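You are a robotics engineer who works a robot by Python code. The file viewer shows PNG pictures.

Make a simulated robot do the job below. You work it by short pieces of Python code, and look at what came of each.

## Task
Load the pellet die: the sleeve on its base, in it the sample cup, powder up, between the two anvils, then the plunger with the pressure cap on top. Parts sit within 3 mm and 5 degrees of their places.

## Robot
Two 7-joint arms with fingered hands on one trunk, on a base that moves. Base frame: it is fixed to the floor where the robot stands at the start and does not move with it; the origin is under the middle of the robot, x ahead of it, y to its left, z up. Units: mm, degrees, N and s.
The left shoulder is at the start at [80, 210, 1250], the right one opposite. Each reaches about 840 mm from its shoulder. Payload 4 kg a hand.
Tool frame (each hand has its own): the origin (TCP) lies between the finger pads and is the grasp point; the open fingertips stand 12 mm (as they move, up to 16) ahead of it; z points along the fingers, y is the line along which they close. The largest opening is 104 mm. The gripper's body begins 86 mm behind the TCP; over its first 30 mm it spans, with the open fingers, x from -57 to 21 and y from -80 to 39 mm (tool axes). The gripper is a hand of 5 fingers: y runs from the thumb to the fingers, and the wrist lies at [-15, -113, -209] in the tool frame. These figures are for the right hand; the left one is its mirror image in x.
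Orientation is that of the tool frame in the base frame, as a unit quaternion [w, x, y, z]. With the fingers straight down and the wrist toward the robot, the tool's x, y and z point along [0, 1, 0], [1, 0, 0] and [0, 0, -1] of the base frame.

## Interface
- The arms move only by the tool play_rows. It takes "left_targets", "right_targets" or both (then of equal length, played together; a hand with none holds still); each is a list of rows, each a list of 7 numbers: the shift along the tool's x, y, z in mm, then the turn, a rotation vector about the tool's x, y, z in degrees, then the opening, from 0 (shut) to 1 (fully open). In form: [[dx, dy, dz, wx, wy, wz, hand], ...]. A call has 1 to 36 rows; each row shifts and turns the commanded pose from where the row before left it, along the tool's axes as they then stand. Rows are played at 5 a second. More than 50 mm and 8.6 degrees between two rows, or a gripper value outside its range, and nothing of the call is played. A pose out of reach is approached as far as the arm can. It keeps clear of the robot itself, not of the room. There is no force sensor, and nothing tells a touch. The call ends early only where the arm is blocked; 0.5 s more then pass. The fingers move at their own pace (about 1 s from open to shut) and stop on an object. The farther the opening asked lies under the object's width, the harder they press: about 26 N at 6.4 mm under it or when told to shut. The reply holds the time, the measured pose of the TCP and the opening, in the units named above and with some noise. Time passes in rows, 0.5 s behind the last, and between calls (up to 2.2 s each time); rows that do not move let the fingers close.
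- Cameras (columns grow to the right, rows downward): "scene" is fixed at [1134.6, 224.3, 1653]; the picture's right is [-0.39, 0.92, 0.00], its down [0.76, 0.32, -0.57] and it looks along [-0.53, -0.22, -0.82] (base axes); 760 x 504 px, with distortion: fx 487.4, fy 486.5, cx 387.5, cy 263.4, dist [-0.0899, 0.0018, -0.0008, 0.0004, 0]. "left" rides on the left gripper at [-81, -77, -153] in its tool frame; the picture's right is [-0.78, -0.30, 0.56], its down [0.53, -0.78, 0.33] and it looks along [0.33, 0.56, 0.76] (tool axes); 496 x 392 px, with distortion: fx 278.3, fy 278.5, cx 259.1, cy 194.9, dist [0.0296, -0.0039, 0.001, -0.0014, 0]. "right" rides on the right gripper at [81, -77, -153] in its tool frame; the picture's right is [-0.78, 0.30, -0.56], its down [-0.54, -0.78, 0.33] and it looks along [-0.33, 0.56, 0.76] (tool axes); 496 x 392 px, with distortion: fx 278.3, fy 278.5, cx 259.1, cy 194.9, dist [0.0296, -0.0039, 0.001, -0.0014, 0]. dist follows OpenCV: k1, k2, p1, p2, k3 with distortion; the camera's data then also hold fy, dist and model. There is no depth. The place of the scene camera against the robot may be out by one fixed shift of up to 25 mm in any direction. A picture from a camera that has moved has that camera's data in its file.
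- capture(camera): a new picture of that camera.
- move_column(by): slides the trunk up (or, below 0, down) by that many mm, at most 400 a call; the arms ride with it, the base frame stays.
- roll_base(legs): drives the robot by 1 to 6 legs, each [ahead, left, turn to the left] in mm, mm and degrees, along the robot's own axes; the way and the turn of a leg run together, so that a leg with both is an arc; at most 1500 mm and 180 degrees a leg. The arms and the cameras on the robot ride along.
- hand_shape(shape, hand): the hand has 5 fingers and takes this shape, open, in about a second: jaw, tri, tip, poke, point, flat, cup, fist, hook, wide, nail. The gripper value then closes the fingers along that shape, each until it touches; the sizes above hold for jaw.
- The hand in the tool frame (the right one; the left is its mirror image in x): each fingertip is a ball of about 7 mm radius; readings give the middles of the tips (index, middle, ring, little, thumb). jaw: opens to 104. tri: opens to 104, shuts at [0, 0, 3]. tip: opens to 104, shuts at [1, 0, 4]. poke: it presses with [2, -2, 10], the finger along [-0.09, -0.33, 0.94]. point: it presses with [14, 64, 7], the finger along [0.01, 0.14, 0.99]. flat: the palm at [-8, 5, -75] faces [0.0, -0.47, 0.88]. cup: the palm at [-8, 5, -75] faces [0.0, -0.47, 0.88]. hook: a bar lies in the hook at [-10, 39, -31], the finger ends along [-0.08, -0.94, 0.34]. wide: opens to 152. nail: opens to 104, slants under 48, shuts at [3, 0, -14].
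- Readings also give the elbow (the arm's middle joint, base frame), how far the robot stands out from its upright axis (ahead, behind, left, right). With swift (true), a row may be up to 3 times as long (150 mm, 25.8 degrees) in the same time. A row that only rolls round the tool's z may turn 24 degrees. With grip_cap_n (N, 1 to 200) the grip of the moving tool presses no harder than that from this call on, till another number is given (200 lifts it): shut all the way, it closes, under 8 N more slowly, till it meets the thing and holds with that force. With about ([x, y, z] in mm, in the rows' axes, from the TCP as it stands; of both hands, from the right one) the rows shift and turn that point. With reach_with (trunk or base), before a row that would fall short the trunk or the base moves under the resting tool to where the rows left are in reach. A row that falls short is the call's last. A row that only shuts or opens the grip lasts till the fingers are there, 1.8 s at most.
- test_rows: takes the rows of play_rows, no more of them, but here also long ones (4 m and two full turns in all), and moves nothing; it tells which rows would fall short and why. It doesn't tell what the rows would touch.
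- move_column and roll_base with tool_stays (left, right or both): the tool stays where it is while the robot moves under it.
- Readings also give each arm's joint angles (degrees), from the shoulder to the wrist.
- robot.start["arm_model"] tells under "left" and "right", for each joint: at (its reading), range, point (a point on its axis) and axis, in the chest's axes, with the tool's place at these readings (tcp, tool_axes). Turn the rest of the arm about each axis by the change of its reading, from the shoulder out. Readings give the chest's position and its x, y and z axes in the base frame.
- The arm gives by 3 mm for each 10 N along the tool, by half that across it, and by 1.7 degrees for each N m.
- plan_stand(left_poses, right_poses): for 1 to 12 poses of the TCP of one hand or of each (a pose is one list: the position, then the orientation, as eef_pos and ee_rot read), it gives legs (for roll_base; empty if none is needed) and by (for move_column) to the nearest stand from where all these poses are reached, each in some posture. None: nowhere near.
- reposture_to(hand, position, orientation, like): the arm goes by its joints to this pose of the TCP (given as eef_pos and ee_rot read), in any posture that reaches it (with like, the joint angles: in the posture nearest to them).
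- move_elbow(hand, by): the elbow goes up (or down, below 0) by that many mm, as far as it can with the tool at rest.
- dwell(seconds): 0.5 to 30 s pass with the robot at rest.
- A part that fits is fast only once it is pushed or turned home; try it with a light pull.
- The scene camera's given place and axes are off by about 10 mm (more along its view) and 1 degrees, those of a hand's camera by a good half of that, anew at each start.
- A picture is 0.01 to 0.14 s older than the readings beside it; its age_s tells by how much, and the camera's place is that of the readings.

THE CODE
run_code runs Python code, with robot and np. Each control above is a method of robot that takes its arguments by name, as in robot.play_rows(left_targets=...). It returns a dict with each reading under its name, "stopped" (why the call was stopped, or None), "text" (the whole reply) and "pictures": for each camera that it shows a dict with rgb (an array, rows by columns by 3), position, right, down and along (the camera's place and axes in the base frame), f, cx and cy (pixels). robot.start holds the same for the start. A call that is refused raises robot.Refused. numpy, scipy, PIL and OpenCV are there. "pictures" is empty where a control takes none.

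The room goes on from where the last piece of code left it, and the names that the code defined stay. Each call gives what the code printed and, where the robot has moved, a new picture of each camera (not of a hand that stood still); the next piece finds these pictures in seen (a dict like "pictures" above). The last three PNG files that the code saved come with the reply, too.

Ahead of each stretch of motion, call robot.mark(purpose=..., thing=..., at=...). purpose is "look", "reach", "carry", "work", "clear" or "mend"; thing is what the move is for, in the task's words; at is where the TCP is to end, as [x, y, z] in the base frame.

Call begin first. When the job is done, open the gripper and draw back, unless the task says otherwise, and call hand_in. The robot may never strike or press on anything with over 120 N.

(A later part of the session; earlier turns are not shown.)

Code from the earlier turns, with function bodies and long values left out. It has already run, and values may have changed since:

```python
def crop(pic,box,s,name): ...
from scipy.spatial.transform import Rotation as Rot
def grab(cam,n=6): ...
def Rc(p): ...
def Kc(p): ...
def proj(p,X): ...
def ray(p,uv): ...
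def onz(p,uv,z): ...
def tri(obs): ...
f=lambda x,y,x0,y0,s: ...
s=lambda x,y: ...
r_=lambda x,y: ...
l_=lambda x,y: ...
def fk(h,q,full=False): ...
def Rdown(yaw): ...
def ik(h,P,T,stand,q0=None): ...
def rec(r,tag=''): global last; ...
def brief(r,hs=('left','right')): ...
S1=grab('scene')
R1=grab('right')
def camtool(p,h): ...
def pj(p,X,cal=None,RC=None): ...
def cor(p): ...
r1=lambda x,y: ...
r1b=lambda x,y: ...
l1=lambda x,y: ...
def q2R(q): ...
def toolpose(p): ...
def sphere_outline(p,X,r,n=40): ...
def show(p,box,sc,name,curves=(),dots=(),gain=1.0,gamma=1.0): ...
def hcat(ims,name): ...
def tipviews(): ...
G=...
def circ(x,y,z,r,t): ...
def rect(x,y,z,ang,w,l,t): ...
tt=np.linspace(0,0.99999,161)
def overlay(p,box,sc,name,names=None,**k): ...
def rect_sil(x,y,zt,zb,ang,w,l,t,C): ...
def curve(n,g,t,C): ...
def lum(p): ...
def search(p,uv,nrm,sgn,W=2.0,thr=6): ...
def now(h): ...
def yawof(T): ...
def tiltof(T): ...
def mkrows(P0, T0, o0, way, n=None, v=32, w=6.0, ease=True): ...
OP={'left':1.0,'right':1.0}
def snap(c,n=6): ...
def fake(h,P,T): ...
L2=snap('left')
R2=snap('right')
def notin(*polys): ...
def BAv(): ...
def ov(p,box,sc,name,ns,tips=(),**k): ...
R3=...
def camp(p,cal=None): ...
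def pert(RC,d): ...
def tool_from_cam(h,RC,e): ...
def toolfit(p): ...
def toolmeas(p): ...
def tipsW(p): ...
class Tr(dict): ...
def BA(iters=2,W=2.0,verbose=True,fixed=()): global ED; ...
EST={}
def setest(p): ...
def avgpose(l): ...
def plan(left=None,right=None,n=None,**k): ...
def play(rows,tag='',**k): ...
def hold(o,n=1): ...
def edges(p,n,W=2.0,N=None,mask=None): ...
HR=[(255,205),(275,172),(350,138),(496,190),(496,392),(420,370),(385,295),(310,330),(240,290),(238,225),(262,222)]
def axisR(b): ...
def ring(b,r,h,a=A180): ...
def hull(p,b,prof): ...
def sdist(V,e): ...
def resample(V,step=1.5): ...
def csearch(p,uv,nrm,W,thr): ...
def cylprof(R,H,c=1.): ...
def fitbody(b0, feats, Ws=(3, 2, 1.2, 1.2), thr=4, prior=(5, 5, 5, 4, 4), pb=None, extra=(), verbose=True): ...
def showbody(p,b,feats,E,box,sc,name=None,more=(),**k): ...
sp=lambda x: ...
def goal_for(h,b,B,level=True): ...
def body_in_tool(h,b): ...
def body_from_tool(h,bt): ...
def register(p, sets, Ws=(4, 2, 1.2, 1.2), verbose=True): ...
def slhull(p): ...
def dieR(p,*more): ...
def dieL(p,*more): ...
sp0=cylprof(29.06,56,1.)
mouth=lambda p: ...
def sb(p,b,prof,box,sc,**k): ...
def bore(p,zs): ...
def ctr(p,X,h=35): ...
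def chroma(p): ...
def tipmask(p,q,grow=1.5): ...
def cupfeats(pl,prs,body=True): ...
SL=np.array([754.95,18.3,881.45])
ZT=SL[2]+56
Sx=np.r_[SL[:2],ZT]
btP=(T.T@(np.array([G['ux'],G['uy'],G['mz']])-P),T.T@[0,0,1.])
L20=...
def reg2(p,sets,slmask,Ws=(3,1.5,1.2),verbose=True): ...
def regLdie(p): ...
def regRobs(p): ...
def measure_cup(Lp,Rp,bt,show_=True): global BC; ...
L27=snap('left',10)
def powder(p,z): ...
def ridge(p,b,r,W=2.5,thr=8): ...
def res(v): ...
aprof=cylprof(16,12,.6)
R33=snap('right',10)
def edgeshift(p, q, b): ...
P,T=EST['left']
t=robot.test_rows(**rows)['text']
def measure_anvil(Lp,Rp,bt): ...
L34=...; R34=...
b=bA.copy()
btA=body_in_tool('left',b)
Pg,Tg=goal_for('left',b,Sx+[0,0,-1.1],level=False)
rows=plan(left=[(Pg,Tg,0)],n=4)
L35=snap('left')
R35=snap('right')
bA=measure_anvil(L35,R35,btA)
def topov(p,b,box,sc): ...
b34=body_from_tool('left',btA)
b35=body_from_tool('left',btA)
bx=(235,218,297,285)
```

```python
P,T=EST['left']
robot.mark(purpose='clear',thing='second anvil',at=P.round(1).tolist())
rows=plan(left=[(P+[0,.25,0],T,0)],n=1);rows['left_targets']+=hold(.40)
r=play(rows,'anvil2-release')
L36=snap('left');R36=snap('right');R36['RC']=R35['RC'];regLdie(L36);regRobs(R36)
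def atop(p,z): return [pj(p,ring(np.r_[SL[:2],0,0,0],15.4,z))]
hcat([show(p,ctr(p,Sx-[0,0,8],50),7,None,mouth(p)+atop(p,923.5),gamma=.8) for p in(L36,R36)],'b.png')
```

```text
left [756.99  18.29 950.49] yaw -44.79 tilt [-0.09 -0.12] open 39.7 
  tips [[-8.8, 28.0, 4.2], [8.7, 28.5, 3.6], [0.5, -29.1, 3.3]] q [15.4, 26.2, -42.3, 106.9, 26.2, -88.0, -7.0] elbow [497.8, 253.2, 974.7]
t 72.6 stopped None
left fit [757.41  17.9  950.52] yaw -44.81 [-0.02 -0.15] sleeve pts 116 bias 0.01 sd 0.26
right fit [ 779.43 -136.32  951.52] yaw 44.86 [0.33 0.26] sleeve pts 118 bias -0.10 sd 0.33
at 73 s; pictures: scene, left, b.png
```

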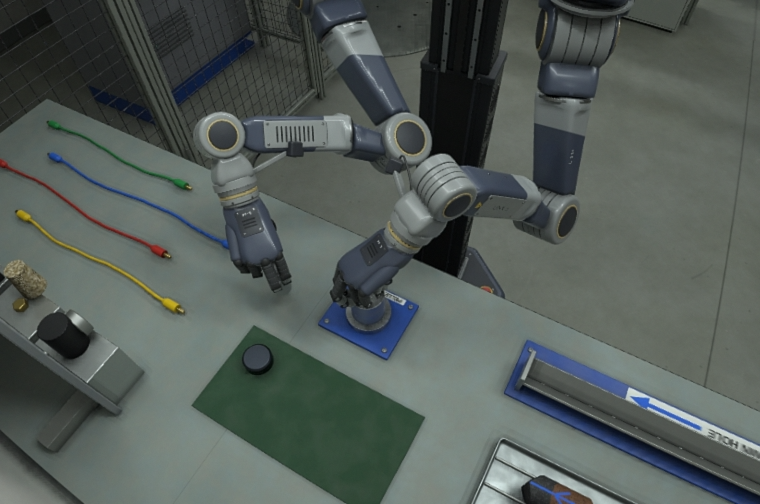

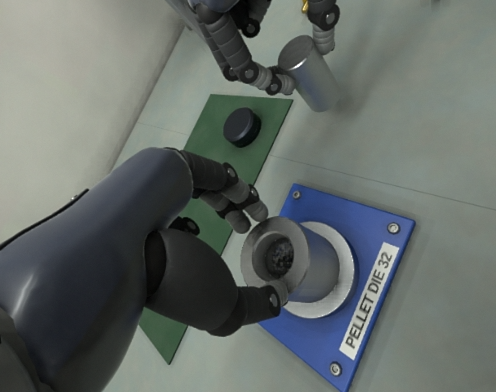

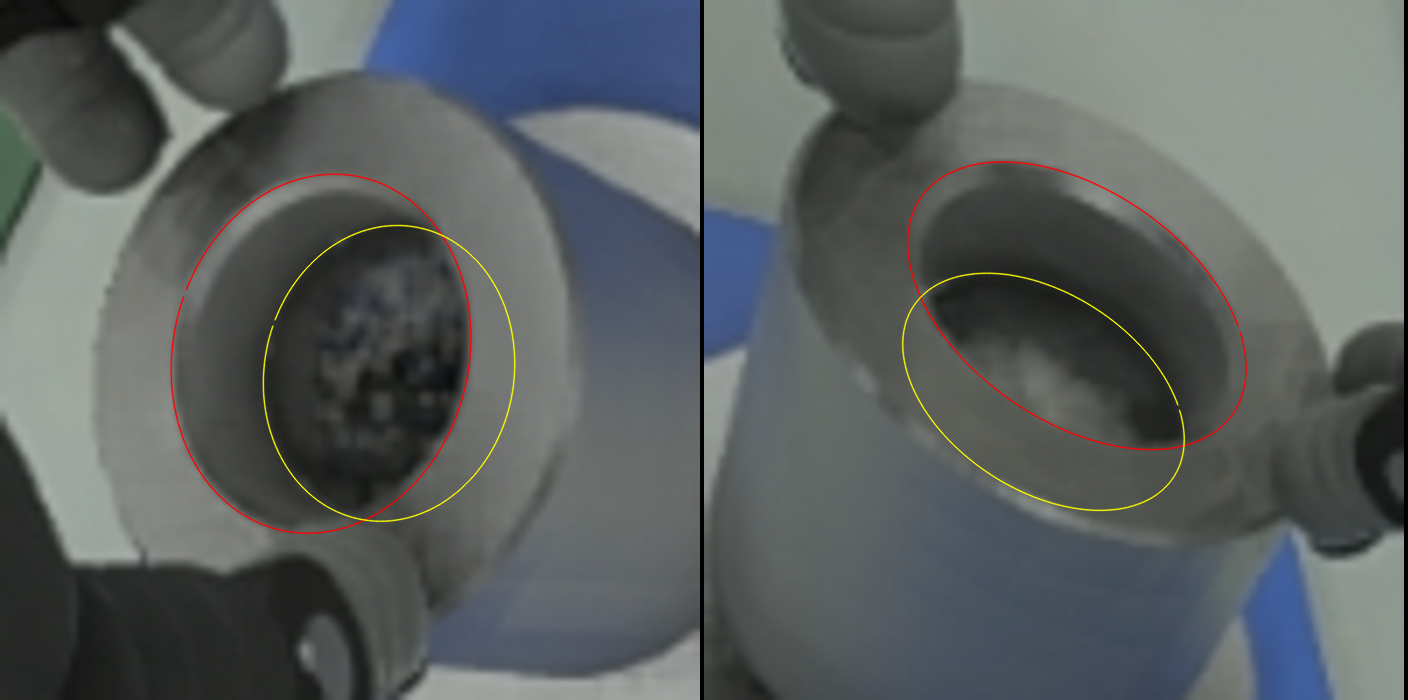

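```python
setest(R36);pprof=lambda x:cylprof(x[0],60,.8)
F=[(R36,pprof,tipmask(R36,R36,1.5)),(L36,pprof,tipmask(L36,R36,1.5))]
bP,E=fitbody(body_from_tool('right',btP),F,extra=(15.9,),prior=(3,3,2,3,3),thr=3);btP2=body_in_tool('right',bP);print(btP,btP2)
hcat([showbody(p,bP,F,E,ctr(p,bP[:3]+[0,0,30],50),7,None,gamma=.8) for p in(R36,L36)],'a.png')
Pg,Tg=goal_for('right',bP,Sx+[0,0,6]);print(Pg,tiltof(Tg))
PL,TLc=EST['left'];PR,TRc=EST['right']
rows=plan(left=[(PL+[0,6,16],TLc,.4),([768,100,984],TLc,.4),([780,174,990],TLc,.4),([780,174.5,990],TLc,.4)],right=[([776,-125,985],Tg,0),([768,-80,1006],Tg,0),(Pg+[2,-16,10],Tg,0),(Pg,Tg,0)],v=20)
t=robot.test_rows(**rows)['text'];print(len(rows['left_targets']),t)
def trace(h,rows):
    P,T=EST[h];o=[]
    for r_ in rows[h+'_targets']:
        P=P+T@np.array(r_[:3]);T=T@Rot.from_rotvec(np.radians(r_[3:6])).as_matrix();o.append(P)
    return np.array(o)
print(np.c_[trace('left',rows),trace('right',rows)].round(0))
```

```text
body [ 780.67 -134.98  900.24    0.22    1.03   15.96] sd [0.22 0.14 0.2  0.33 0.46 0.08] [(77, 0.01, 0.39), (80, -0.0, 0.11)]
(array([-0.38,  1.51, 50.67]), array([-0.,  0., -1.])) (array([-0.3 ,  1.78, 51.28]), array([-0.01,  0.01, -1.  ]))
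[752.79  17.16 994.7 ] [ 0.11 -0.77 -0.  ]
12 every row is in reach
left fingertips at the last pose, as now bent (base frame): [[794.0, 150.0, 986.0], [806.0, 162.0, 986.0], [793.0, 198.0, 1048.0], [800.0, 208.0, 1052.0], [760.0, 196.0, 987.0]]
right fingertips at the last pose, as now bent (base frame): [[761.0, 38.0, 991.0], [774.0, 26.0, 991.0], [766.0, -3.0, 1059.0], [775.0, -12.0, 1065.0], [739.0, 5.0, 992.0]]
[[ 757.   20.  960.  779. -135.  962.]
 [ 757.   25.  967.  778. -131.  973.]
 [ 758.   33.  972.  776. -126.  984.]
 [ 760.   47.  976.  774. -114.  994.]
 [ 763.   67.  980.  770.  -94. 1004.]
 [ 766.   90.  983.  767.  -73. 1006.]
 [ 770.  110.  985.  763.  -51. 1006.]
 [ 773.  128.  987.  760.  -30. 1006.]
 [ 777.  143.  989.  757.  -13. 1005.]
 [ 779.  156.  990.  755.   -0. 1005.]
 [ 780.  166.  990.  754.    9. 1001.]
 [ 780.  175.  990.  753.   17.  995.]]
at 73 s; pictures: scene, a.png
```

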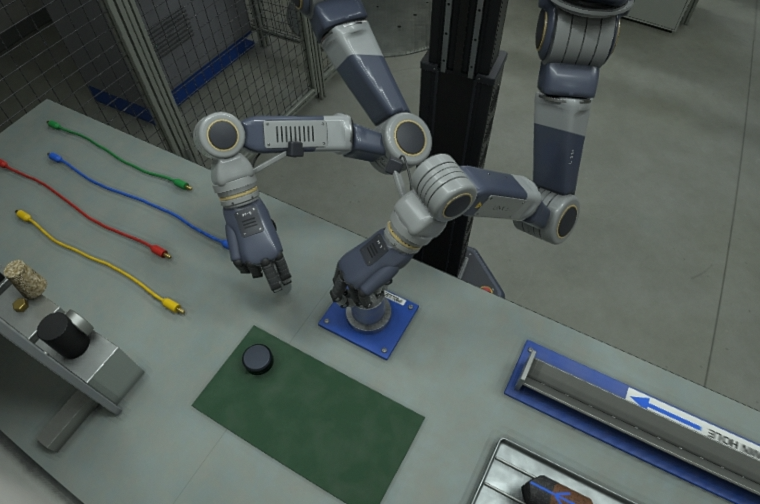

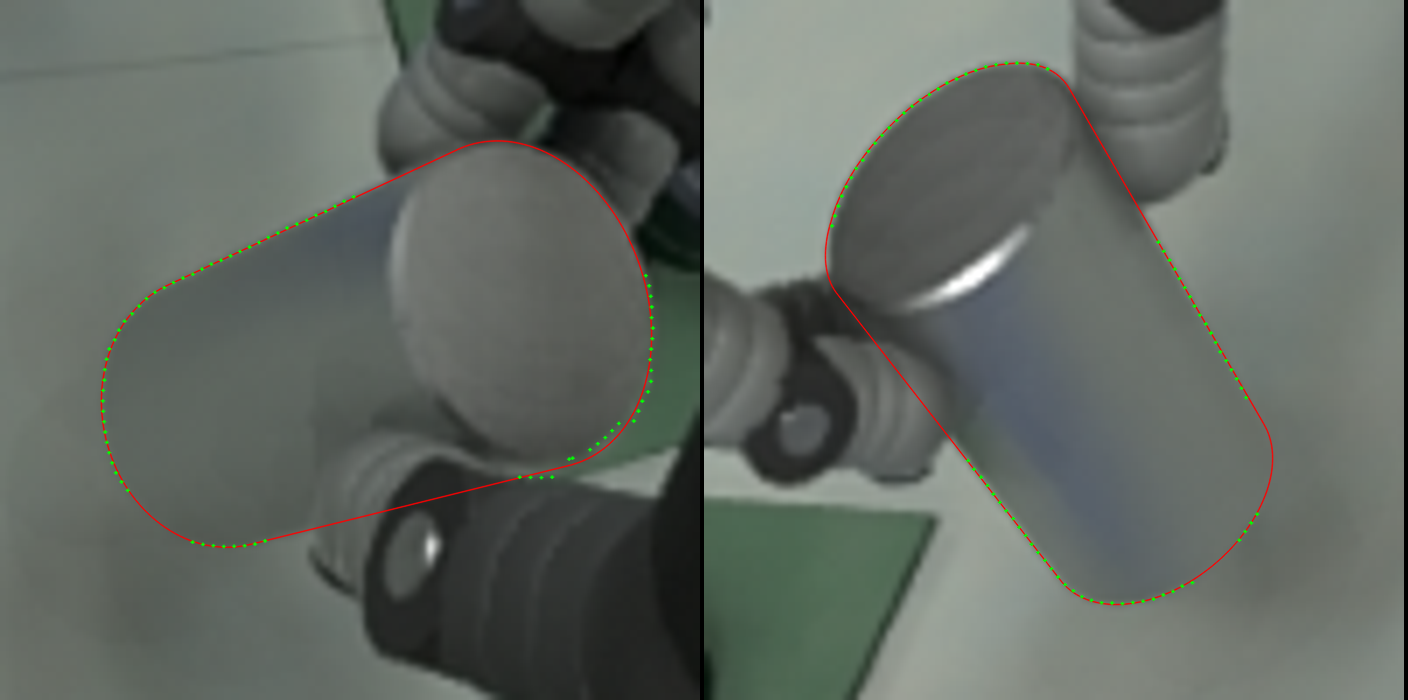

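```python
btP=btP2
robot.mark(purpose='carry',thing='plunger',at=Pg.round(1).tolist())
r=play(rows,'plunger-over')
L37=snap('left');R37=snap('right')
ov(R37,(0,0,496,392),2,'b.png',['plate','disc','label','mat'],gamma=.8);ov(L37,(0,0,496,392),2,'c.png',['plate','disc','label','mat'],gamma=.8);
```

```text
left [779.81 178.26 990.54] yaw -44.78 tilt [-0.16 -0.17] open 40.1 
  tips [[-8.8, 28.0, 4.2], [8.7, 28.5, 3.6], [0.5, -29.1, 3.3]] q [35.3, 31.8, -31.6, 106.3, 43.7, -100.1, -27.4] elbow [500.3, 301.4, 985.2]
right [751.4   19.38 993.19] yaw 44.96 tilt [ 0.21 -0.71] open 26.0 
  tips [[9.0, 19.7, 2.7], [-9.2, 18.5, 3.4], [1.0, -19.3, 1.6]] q [-75.8, 53.5, 71.3, 107.4, -24.2, -94.4, -54.2] elbow [427.1, 23.6, 1063.3]
t 75.6 stopped None
at 76 s; pictures: scene, right, left, b.png, c.png
```

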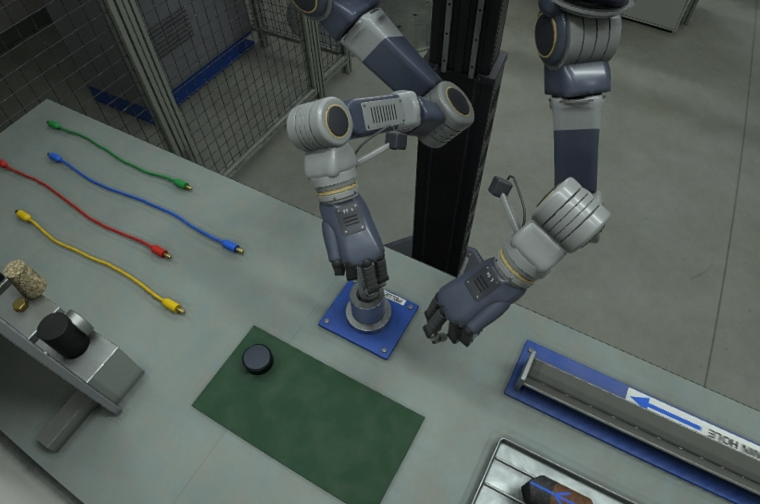

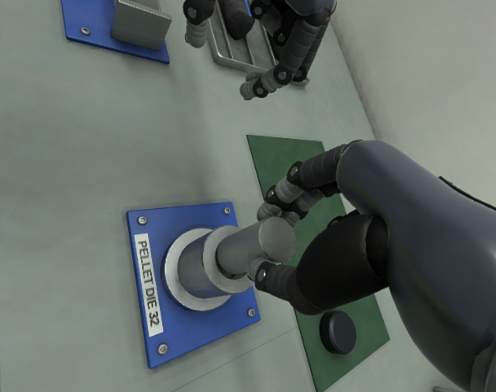

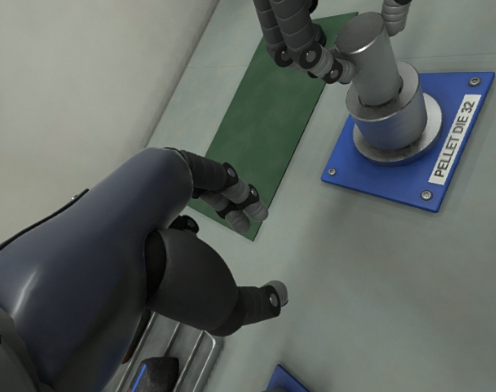

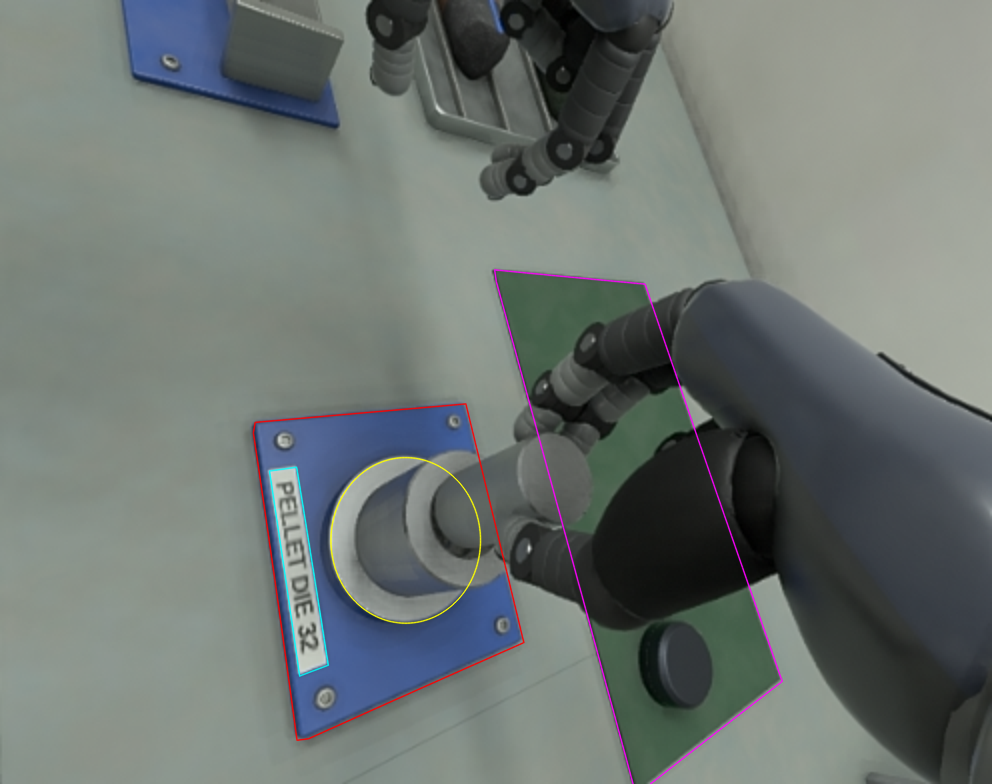

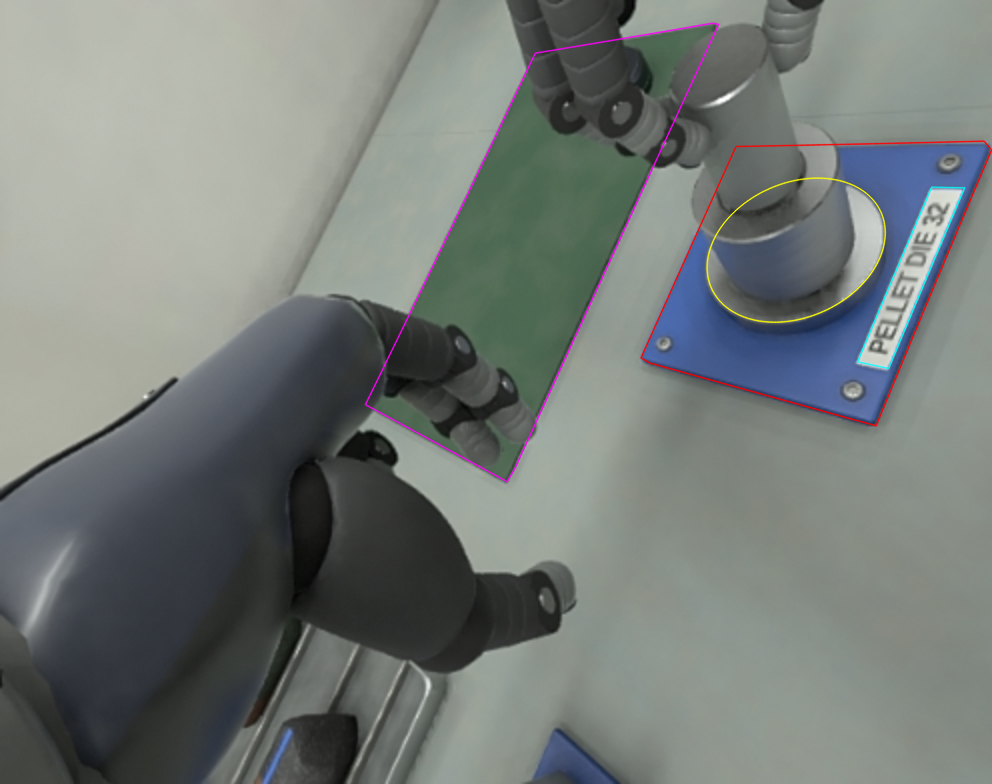

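```python
pp=cylprof(15.95,60,.8)
def poly(p,b,prof): return [tuple(x) for x in hull(p,b,prof)]
RHinL=[(250,0),(325,0),(328,48),(356,58),(356,86),(308,80),(268,62)]
def regboth(Lp,Rp,extra=lambda p:[],verbose=True):
    reg2(Rp,[(['mat','plate','disc','label'],dieR(Rp,*extra(Rp)))],notin(HR,*extra(Rp)),verbose=verbose)
    reg2(Lp,[(['mat','plate','disc','label'],dieL(Lp,RHinL,*extra(Lp)))],notin(RHinL,*extra(Lp)),verbose=verbose)
def measure_pl(Lp,Rp,bt,inside=False):
    b0=body_from_tool('right',bt);regboth(Lp,Rp,lambda p:[poly(p,b0,cylprof(18,62))]);b0=body_from_tool('right',bt)
    def mk(p):
        t=tipmask(p,Rp,1.5)
        return (lambda uv:t(uv)&(sdist(hull(p,np.r_[SL,0,0],[(20,56),(20,30)]),uv)>0)) if inside else t
    F=[(p,pp,mk(p)) for p in(Rp,Lp)]
    b,E=fitbody(b0,F,prior=(1,1,1,1,1),Ws=(2,1,1),thr=3)
    print('predicted',b0[:3]-Sx,b0[3:],'\nmeasured ',b[:3]-Sx,b[3:],body_in_tool('right',b))
    ims=[]
    for i,p in enumerate((Rp,Lp)):
        V=[hull(p,b,pp),hull(p,np.r_[SL,0,0],sp0)]
        ims.append(show(p,ctr(p,Sx+[0,0,14],70),5,None,[np.vstack([v,v[:1]]) for v in V]+mouth(p),[p['es']]+[np.zeros((0,2))]*3+[E[i]],gamma=.8))
    hcat(ims,'a.png');return b
bP=measure_pl(L37,R37,btP)
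```

```text
right fit [751.67  19.72 993.82] yaw 45.02 [ 0.14 -0.57] sleeve pts 101 bias -0.12 sd 0.23
left fit [779.66 177.11 990.37] yaw -44.82 [-0.06 -0.17] sleeve pts 119 bias -0.16 sd 0.44
body [753.17  20.99 943.04   0.35  -0.27] sd [0.16 0.13 0.17 0.29 0.35] [(75, -0.09, 0.32), (96, -0.01, 0.23)]
predicted [-1.3   2.59  5.12] [0.03 0.2 ] 
measured  [-1.78  2.69  5.59] [ 0.35 -0.27] (array([ 0.11,  1.52, 50.79]), array([-0.01,  0.  , -1.  ]))
at 76 s; pictures: a.png
```

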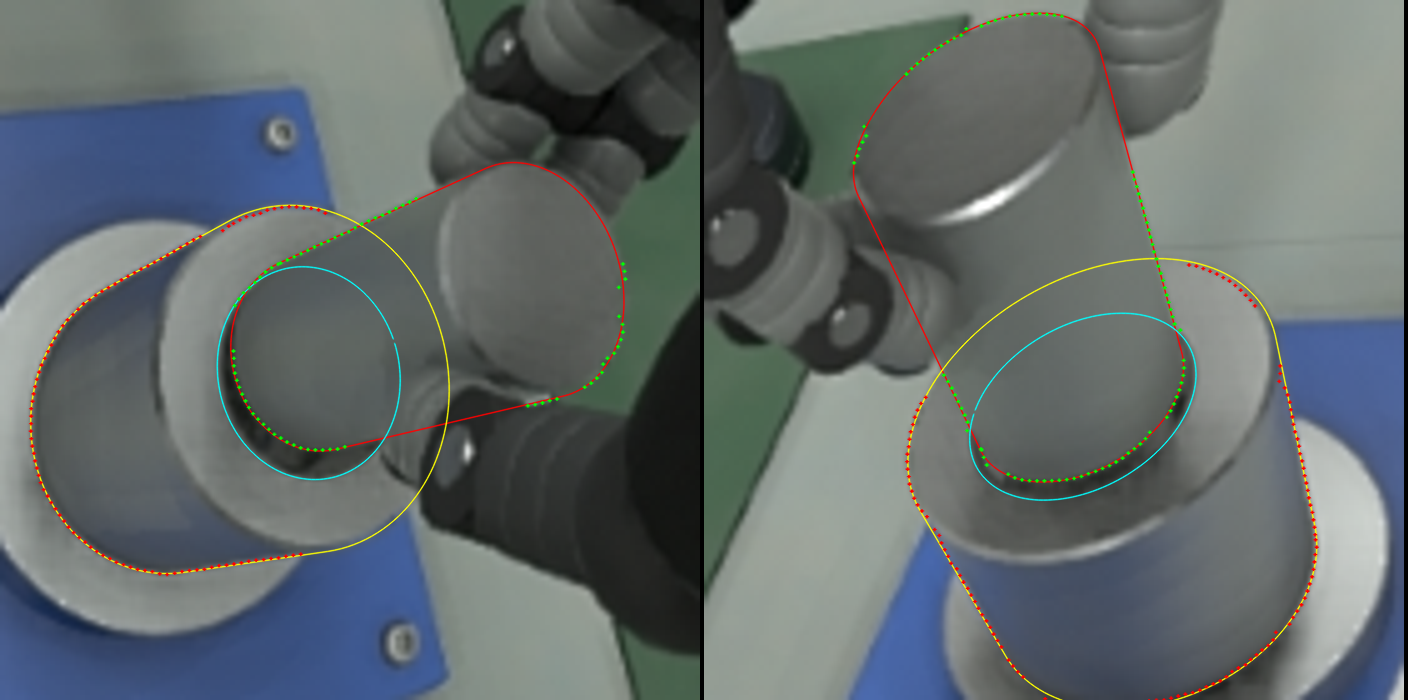

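```python
b=bP.copy();b[3:5]=[.2,-.1];b[0]+=.15;btP=body_in_tool('right',b)
Pg,Tg=goal_for('right',b,Sx+[0,0,1.5])
r=play(plan(right=[(Pg+[0,0,1.5],Tg,0),(Pg,Tg,0)],n=4),'plunger-low');print(Pg)
L38=snap('left');R38=snap('right');L38['RC']=L37['RC']
bP=measure_pl(L38,R38,btP,inside=True)
```

```text
right [754.04  16.44 990.72] yaw 44.97 tilt [-0.31 -0.76] open 26.0 
  tips [[9.0, 19.7, 2.7], [-9.2, 18.5, 3.4], [1.0, -19.3, 1.6]] q [-75.7, 53.5, 71.9, 107.1, -24.5, -93.8, -55.0] elbow [428.8, 25.0, 1067.7]
t 76.5 stopped None
[753.39  17.2  989.74]
right fit [754.22  16.34 991.07] yaw 45.00 [-0.4  -0.65] sleeve pts 103 bias -0.09 sd 0.28
left fit [779.68 177.   990.14] yaw -44.80 [-0.05 -0.15] sleeve pts 115 bias -0.16 sd 0.44
body [755.63  17.3  940.03   0.11  -0.01] sd [0.31 0.36 0.19 0.5  0.56] [(35, 0.17, 0.39), (58, 0.0, 0.23)]
predicted [ 0.99 -1.16  2.83] [-0.34 -0.19] 
measured  [ 0.68 -1.    2.58] [ 0.11 -0.01] (array([ 0.34,  1.52, 51.05]), array([-0.01,  0.  , -1.  ]))
at 77 s; pictures: scene, right, a.png
```

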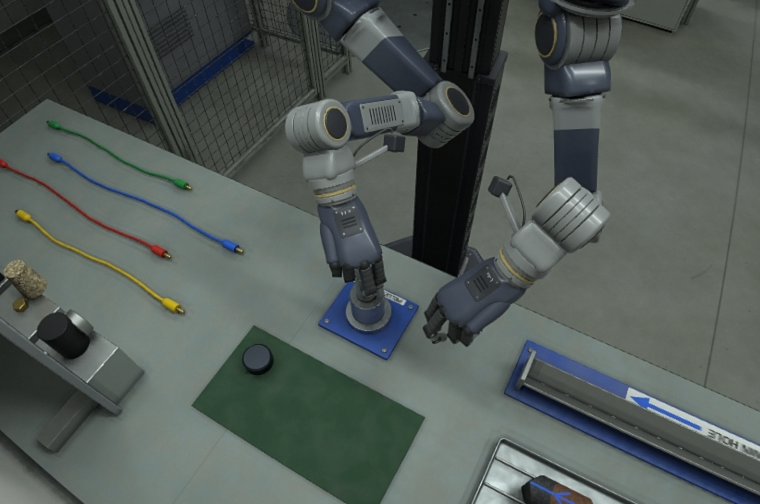

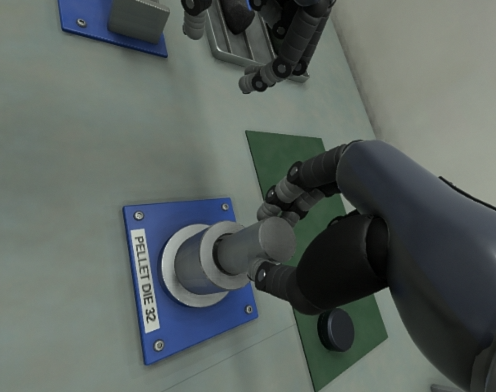

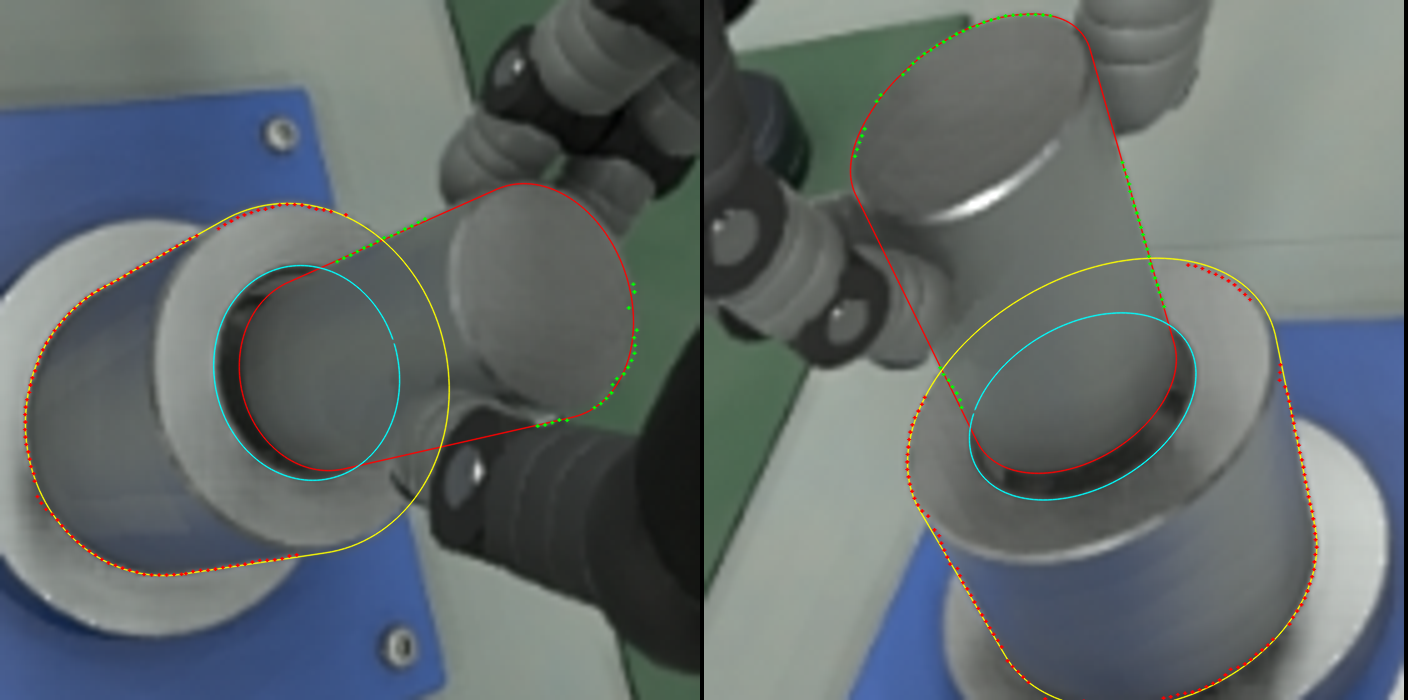

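```python
btP=body_in_tool('right',bP);P,T=EST['right'];Pm=P+[-.5,.7,-3.2];Pg=P+[-.6,.85,-2.6-14-2.0]
rows=plan(right=[(Pm,T,0)],n=2);rows['right_targets']+=mkrows(Pm,T,0,[(Pg,T,0)],n=6,ease=False)
robot.mark(purpose='carry',thing='plunger',at=(Pg+[0,0,2]).round(1).tolist())
r=play(rows,'plunger-in');print(Pg)
L39=snap('left');R39=snap('right');L39['RC']=L38['RC']
RHinL=[(250,0),(332,0),(335,55),(362,62),(362,98),(308,92),(268,70)]
bP=measure_pl(L39,R39,btP,inside=True)
```

```text
right [753.21  17.23 973.66] yaw 44.89 tilt [-0.22 -0.95] open 25.9 
  tips [[9.0, 19.7, 2.7], [-9.2, 18.5, 3.4], [-0.5, -19.8, 2.4]] q [-77.0, 51.0, 74.0, 106.3, -22.0, -91.2, -54.6] elbow [421.5, 18.0, 1055.4]
t 78.5 stopped None
[753.62  17.19 972.47]
right fit [753.55  17.48 973.8 ] yaw 44.96 [-0.26 -0.84] sleeve pts 108 bias -0.06 sd 0.32
left fit [779.12 176.77 990.89] yaw -44.81 [-0.01 -0.17] sleeve pts 108 bias -0.17 sd 0.44
body [755.14  18.46 923.71  -0.01  -0.1 ] sd [0.5  0.5  0.22 0.63 0.71] [(34, 0.23, 0.34), (42, -0.12, 0.1)]
predicted [  0.19   0.26 -14.69] [ 0.25 -0.2 ] 
measured  [  0.19   0.16 -13.74] [-0.01 -0.1 ] (array([ 0.26,  1.46, 50.1 ]), array([-0.01,  0.01, -1.  ]))
at 78 s; pictures: scene, right, a.png
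```

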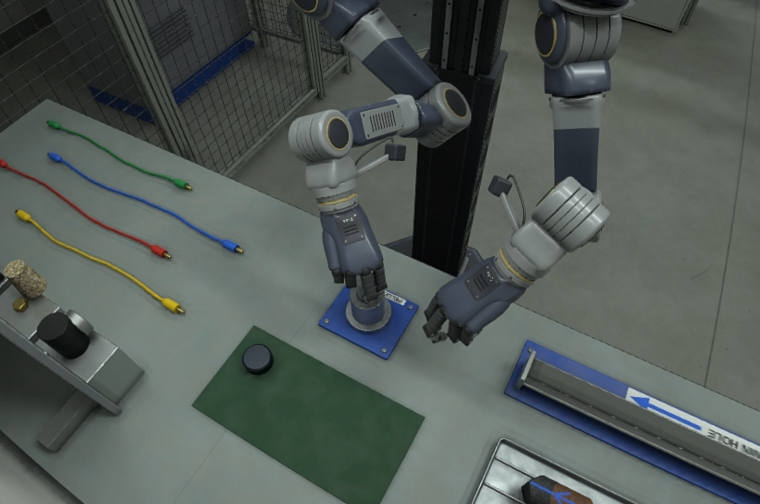

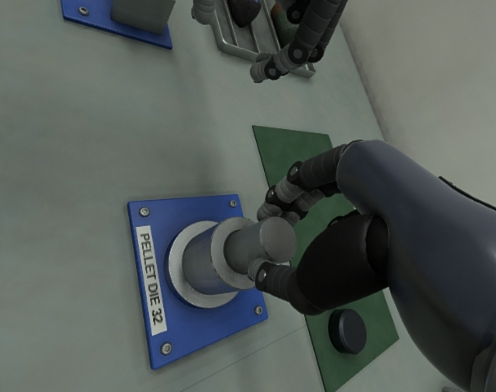

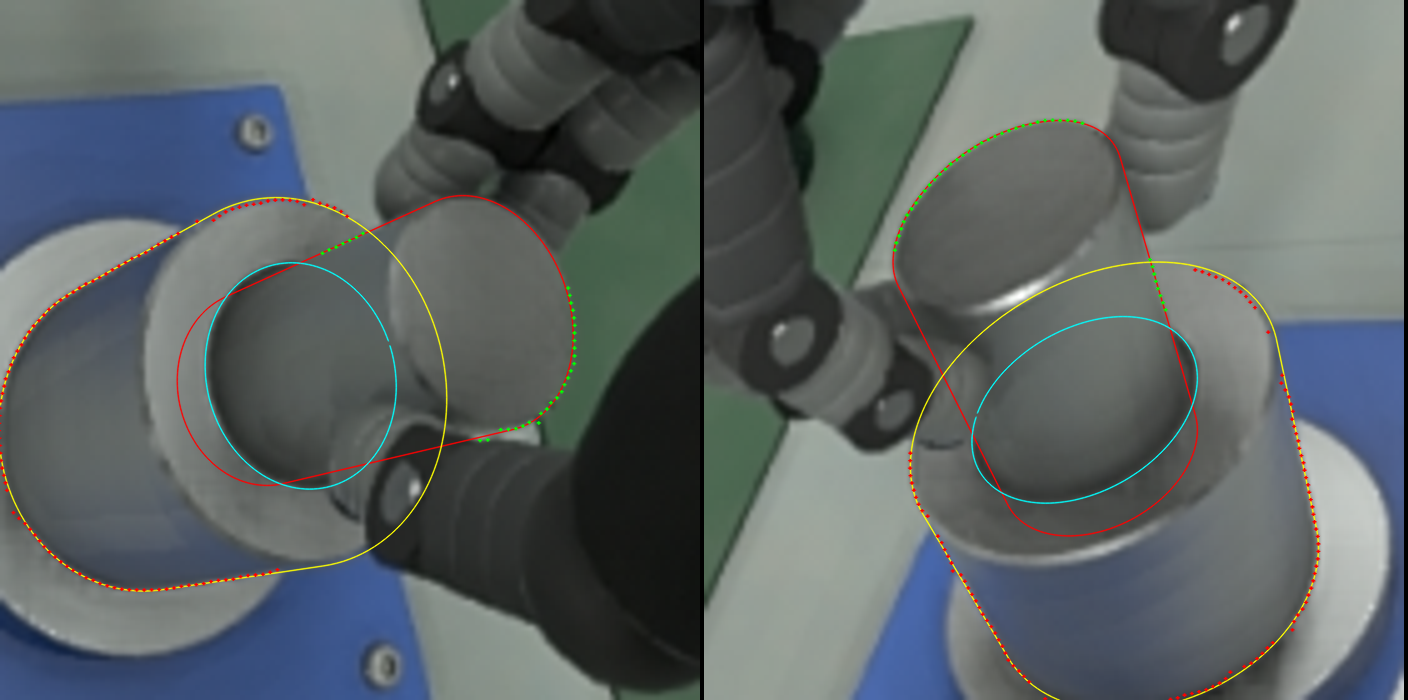

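```python
kprof=lambda x:[(x[0]-x[3],0),(x[0],x[3]),(x[0],x[1]-x[2]),(x[0]-x[2],x[1])]
F=[(p,kprof,None) for p in(R2,R3,L2,S1,R1,L20,L27,R39)]+[(p,lambda x:[(x[0]-x[2],x[1])],None) for p in(R2,R3)]
bK,E=fitbody([906.2,-117.5,G['mz'],0,0],F,extra=(25,22,3,1),prior=(5,5,.1,.1,.1),Ws=(4,3,2,1.2,1.2),thr=2)
hcat([showbody(p,bK,F,E,ctr(p,bK[:3]+[0,0,10],h),int(240/h),None,gamma=.55) for p,h in((R3,60),(L2,48),(L27,30))],'a.png')
hcat([show(p,ctr(p,bK[:3]+[0,0,10],h),int(240/h),None,gamma=.5) for p,h in((R3,60),(L2,48),(L27,30))],'b.png')
```

```text
body [ 907.07 -117.64  861.85   -0.85   -0.04   24.8    21.6     3.1     2.27] sd [0.07 0.07 0.1  0.28 0.2  0.05 0.21 0.06 0.2 ] [(171, 0.0, 0.23), (199, 0.1, 0.32), (150, -0.0, 0.32), (41, 0.1, 0.17), (63, -0.0, 0.12), (79, -0.0, 0.2), (92, -0.1, 0.25), (92, 0.05, 0.21), (148, -0.09, 0.26), (164, 0.0, 0.31)]
at 78 s; pictures: a.png, b.png
```

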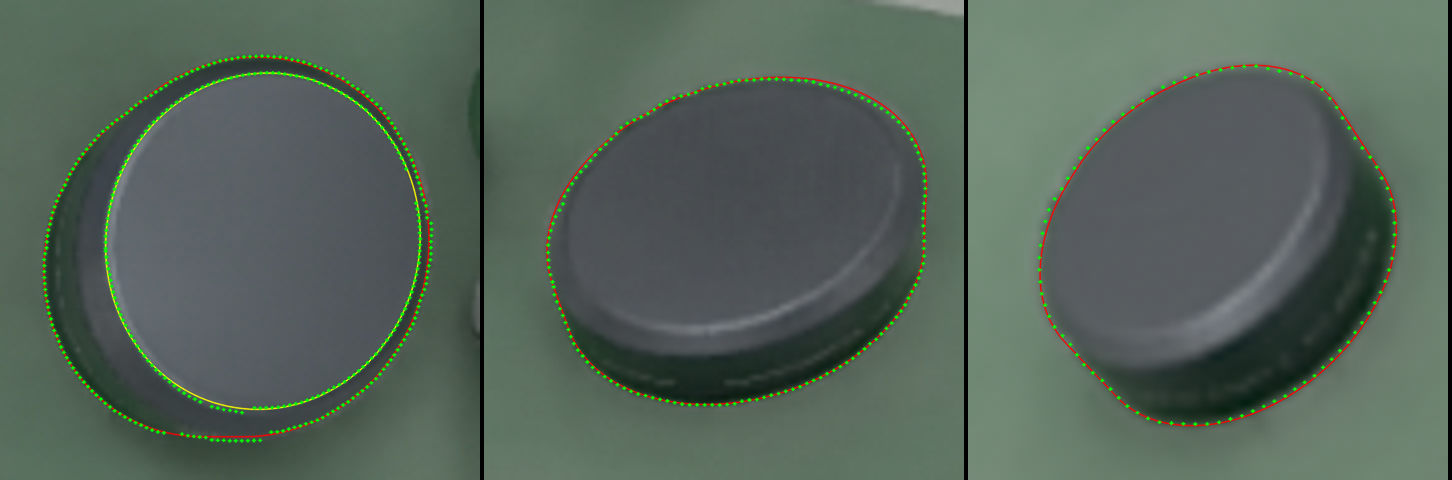

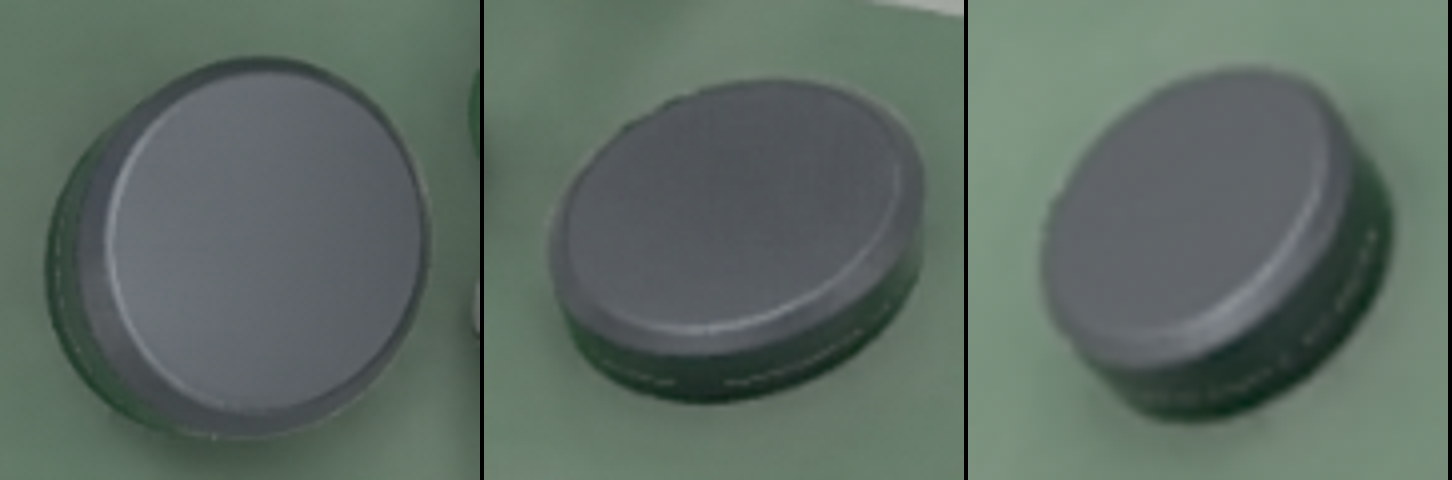

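```python
P,T=EST['right'];EST['right']=(P+[0,0,-1.],T);TR=Rdown(45)
gk=np.array([bK[0],bK[1]+.1,G['mz']+15])-TR@[0,.5,0]
robot.mark(purpose='clear',thing='plunger',at=(P+[0,0,30]).round(1).tolist())
OP['right']=.48
rows=plan(right=[(P+[0,0,24],T,.52),(P+[18,-16,38],TR,.56),([850,-80,975],TR,.66),(gk+[0,0,28],TR,.68)],v=28)
rows['right_targets']=hold(.33)+hold(.48)+rows['right_targets']
print(trace('right',rows).round(0))
t=robot.test_rows(**rows)['text'];print(t)
if 'every row is in reach' in t:
    robot.mark(purpose='reach',thing='pressure cap (after letting go of the plunger)',at=gk.round(1).tolist())
    r=play(rows,'to-cap')
    R40=snap('right');L40=snap('left');S40=snap('scene')
    register(R40,[(['mat'],notin(HR))])
    V=hull(R40,bK,kprof(bK[5:]));show(R40,(0,0,496,392),2,'b.png',[np.vstack([V,V[:1]]),pj(R40,curve('mat',G,tt,camp(R40)[1]))],gamma=.7)
    L40['RC']=L39['RC'];b0=np.r_[SL[:2],ZT-14,0,0];ex=lambda p:[poly(p,b0,cylprof(18,62))]
    reg2(L40,[(['mat','plate','disc','label'],dieL(L40,[(250,0),(345,0),(345,40),(250,40)],*ex(L40)))],notin(*ex(L40)))
    F=[(p,pp,lambda uv,p=p:sdist(hull(p,np.r_[SL,0,0],[(20,56),(20,30)]),uv)>0) for p in(L40,S40)]
    bP,E=fitbody(b0,F,prior=(.3,.3,3,2,2),Ws=(2,1,1),thr=3);PT_=bP[:3]+axisR(bP)[:,2]*60;print('plunger top',PT_,PT_-Sx)
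    hcat([showbody(L40,bP,F,E,ctr(L40,Sx+[0,0,14],70),5,None,gamma=.8),showbody(S40,bP,F,E,ctr(S40,Sx+[0,0,14],35),10,None,gamma=.8)],'a.png')
```

```text
[[ 754.   17.  973.]
 [ 754.   17.  973.]
 [ 754.   17.  987.]
 [ 754.   17.  999.]
 [ 765.    8. 1010.]
 [ 780.   -7. 1011.]
 [ 797.  -26. 1006.]
 [ 817.  -47.  997.]
 [ 836.  -67.  985.]
 [ 854.  -83.  972.]
 [ 869.  -95.  958.]
 [ 882. -104.  942.]
 [ 892. -110.  928.]
 [ 900. -115.  916.]
 [ 907. -118.  905.]]
every row is in reach
right fingertips at the last pose, as now bent (base frame): [[915.0, -98.0, 900.0], [928.0, -111.0, 900.0], [921.0, -140.0, 967.0], [930.0, -148.0, 973.0], [894.0, -132.0, 901.0]]
right [ 907.01 -119.03  900.75] yaw 45.04 tilt [-0.04  0.26] open 67.5 
  tips [[8.5, 41.4, 3.8], [-8.9, 41.5, 4.7], [0.5, -43.3, 3.0]] q [-34.6, 56.4, 70.5, 70.2, -16.6, -83.5, -74.0] elbow [582.6, -55.5, 1079.0]
t 82.7 stopped None
right fit [ 907.   -118.23  900.61] yaw 45.08 [-0.09  0.21] n [('mat', 51)] rms 0.16
left fit [779.48 176.21 990.44] yaw -44.80 [ 0.04 -0.24] sleeve pts 126 bias -0.13 sd 0.48
body [754.92  18.31 924.    -0.67  -0.43] sd [0.26 0.28 0.31 0.48 0.39] [(84, -0.06, 0.21), (21, -0.04, 0.32)]
plunger top [754.47  19.01 984.  ] [-0.48  0.71 46.55]
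at 83 s; pictures: scene, right, b.png, a.png
```

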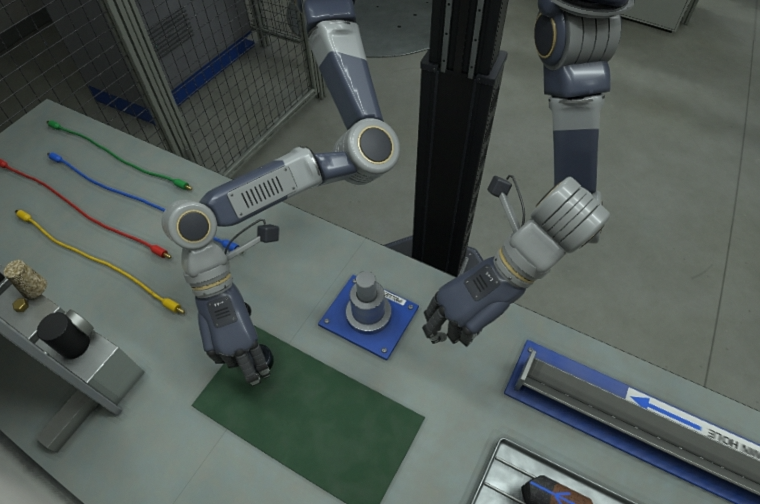

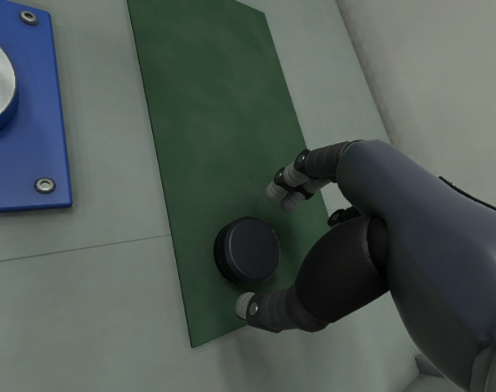

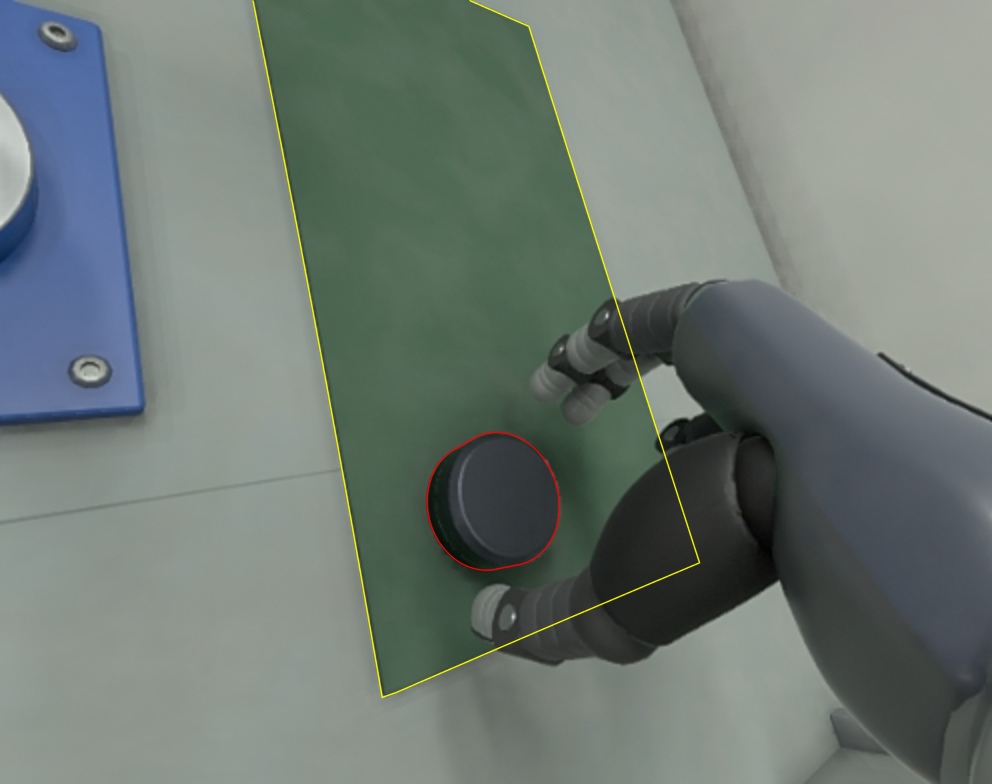

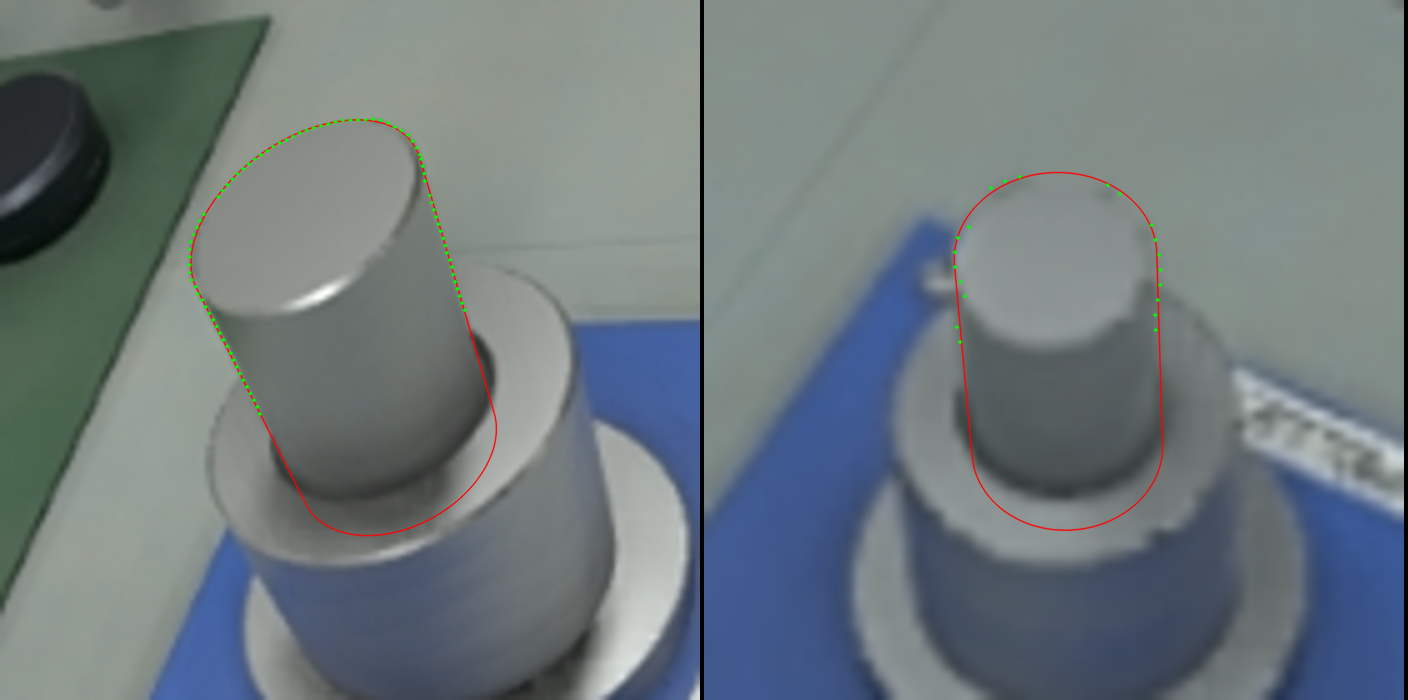

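```python
rows=plan(right=[(gk+[0,0,9],TR,.66),(gk,TR,.60)],n=5)
rows['right_targets']+=hold(.53)+hold(0.)+hold(0.,2)
robot.mark(purpose='reach',thing='pressure cap',at=gk.round(1).tolist())
r=play(rows,'cap-grip',grip_cap_n=20);print(gk)
R41=snap('right');register(R41,[(['mat','plate'],notin(HR))]);P,T=EST['right']
kp=kprof(bK[5:]);F=[(R41,kp,tipmask(R41,R41,1.5)),(R41,[(21.7,21.6)],tipmask(R41,R41,1))]
b,E=fitbody(np.r_[bK[:3],0,0],F,prior=(2,2,.2,.5,.5),Ws=(3,2,1),thr=2);btK=body_in_tool('right',b);print(btK)
showbody(R41,b,F,E,(200,170,330,320),6,'c.png',gamma=.6);
```

```text
right [ 905.75 -118.04  878.37] yaw 45.02 tilt [-0.14  0.09] open 41.0 
  tips [[8.7, 29.0, 4.0], [-9.2, 28.5, 4.3], [-0.4, -27.7, 2.6]] q [-34.8, 54.7, 72.4, 68.3, -15.5, -80.2, -75.4] elbow [575.5, -55.7, 1073.1]
t 85.7 stopped None
[ 906.71 -117.9   876.85]
right fit [ 905.69 -118.07  878.08] yaw 45.06 [-0.08  0.02] n [('mat', 48), ('plate', 18)] rms 0.13
body [ 906.03 -117.56  863.27    2.6    -0.14] sd [0.4  0.24 0.51 0.74 0.51] [(81, -0.03, 0.35), (72, 0.06, 0.4)]
(array([ 0.13,  0.62, 14.81]), array([-0.03, -0.03, -1.  ]))
at 86 s; pictures: scene, right, c.png
```

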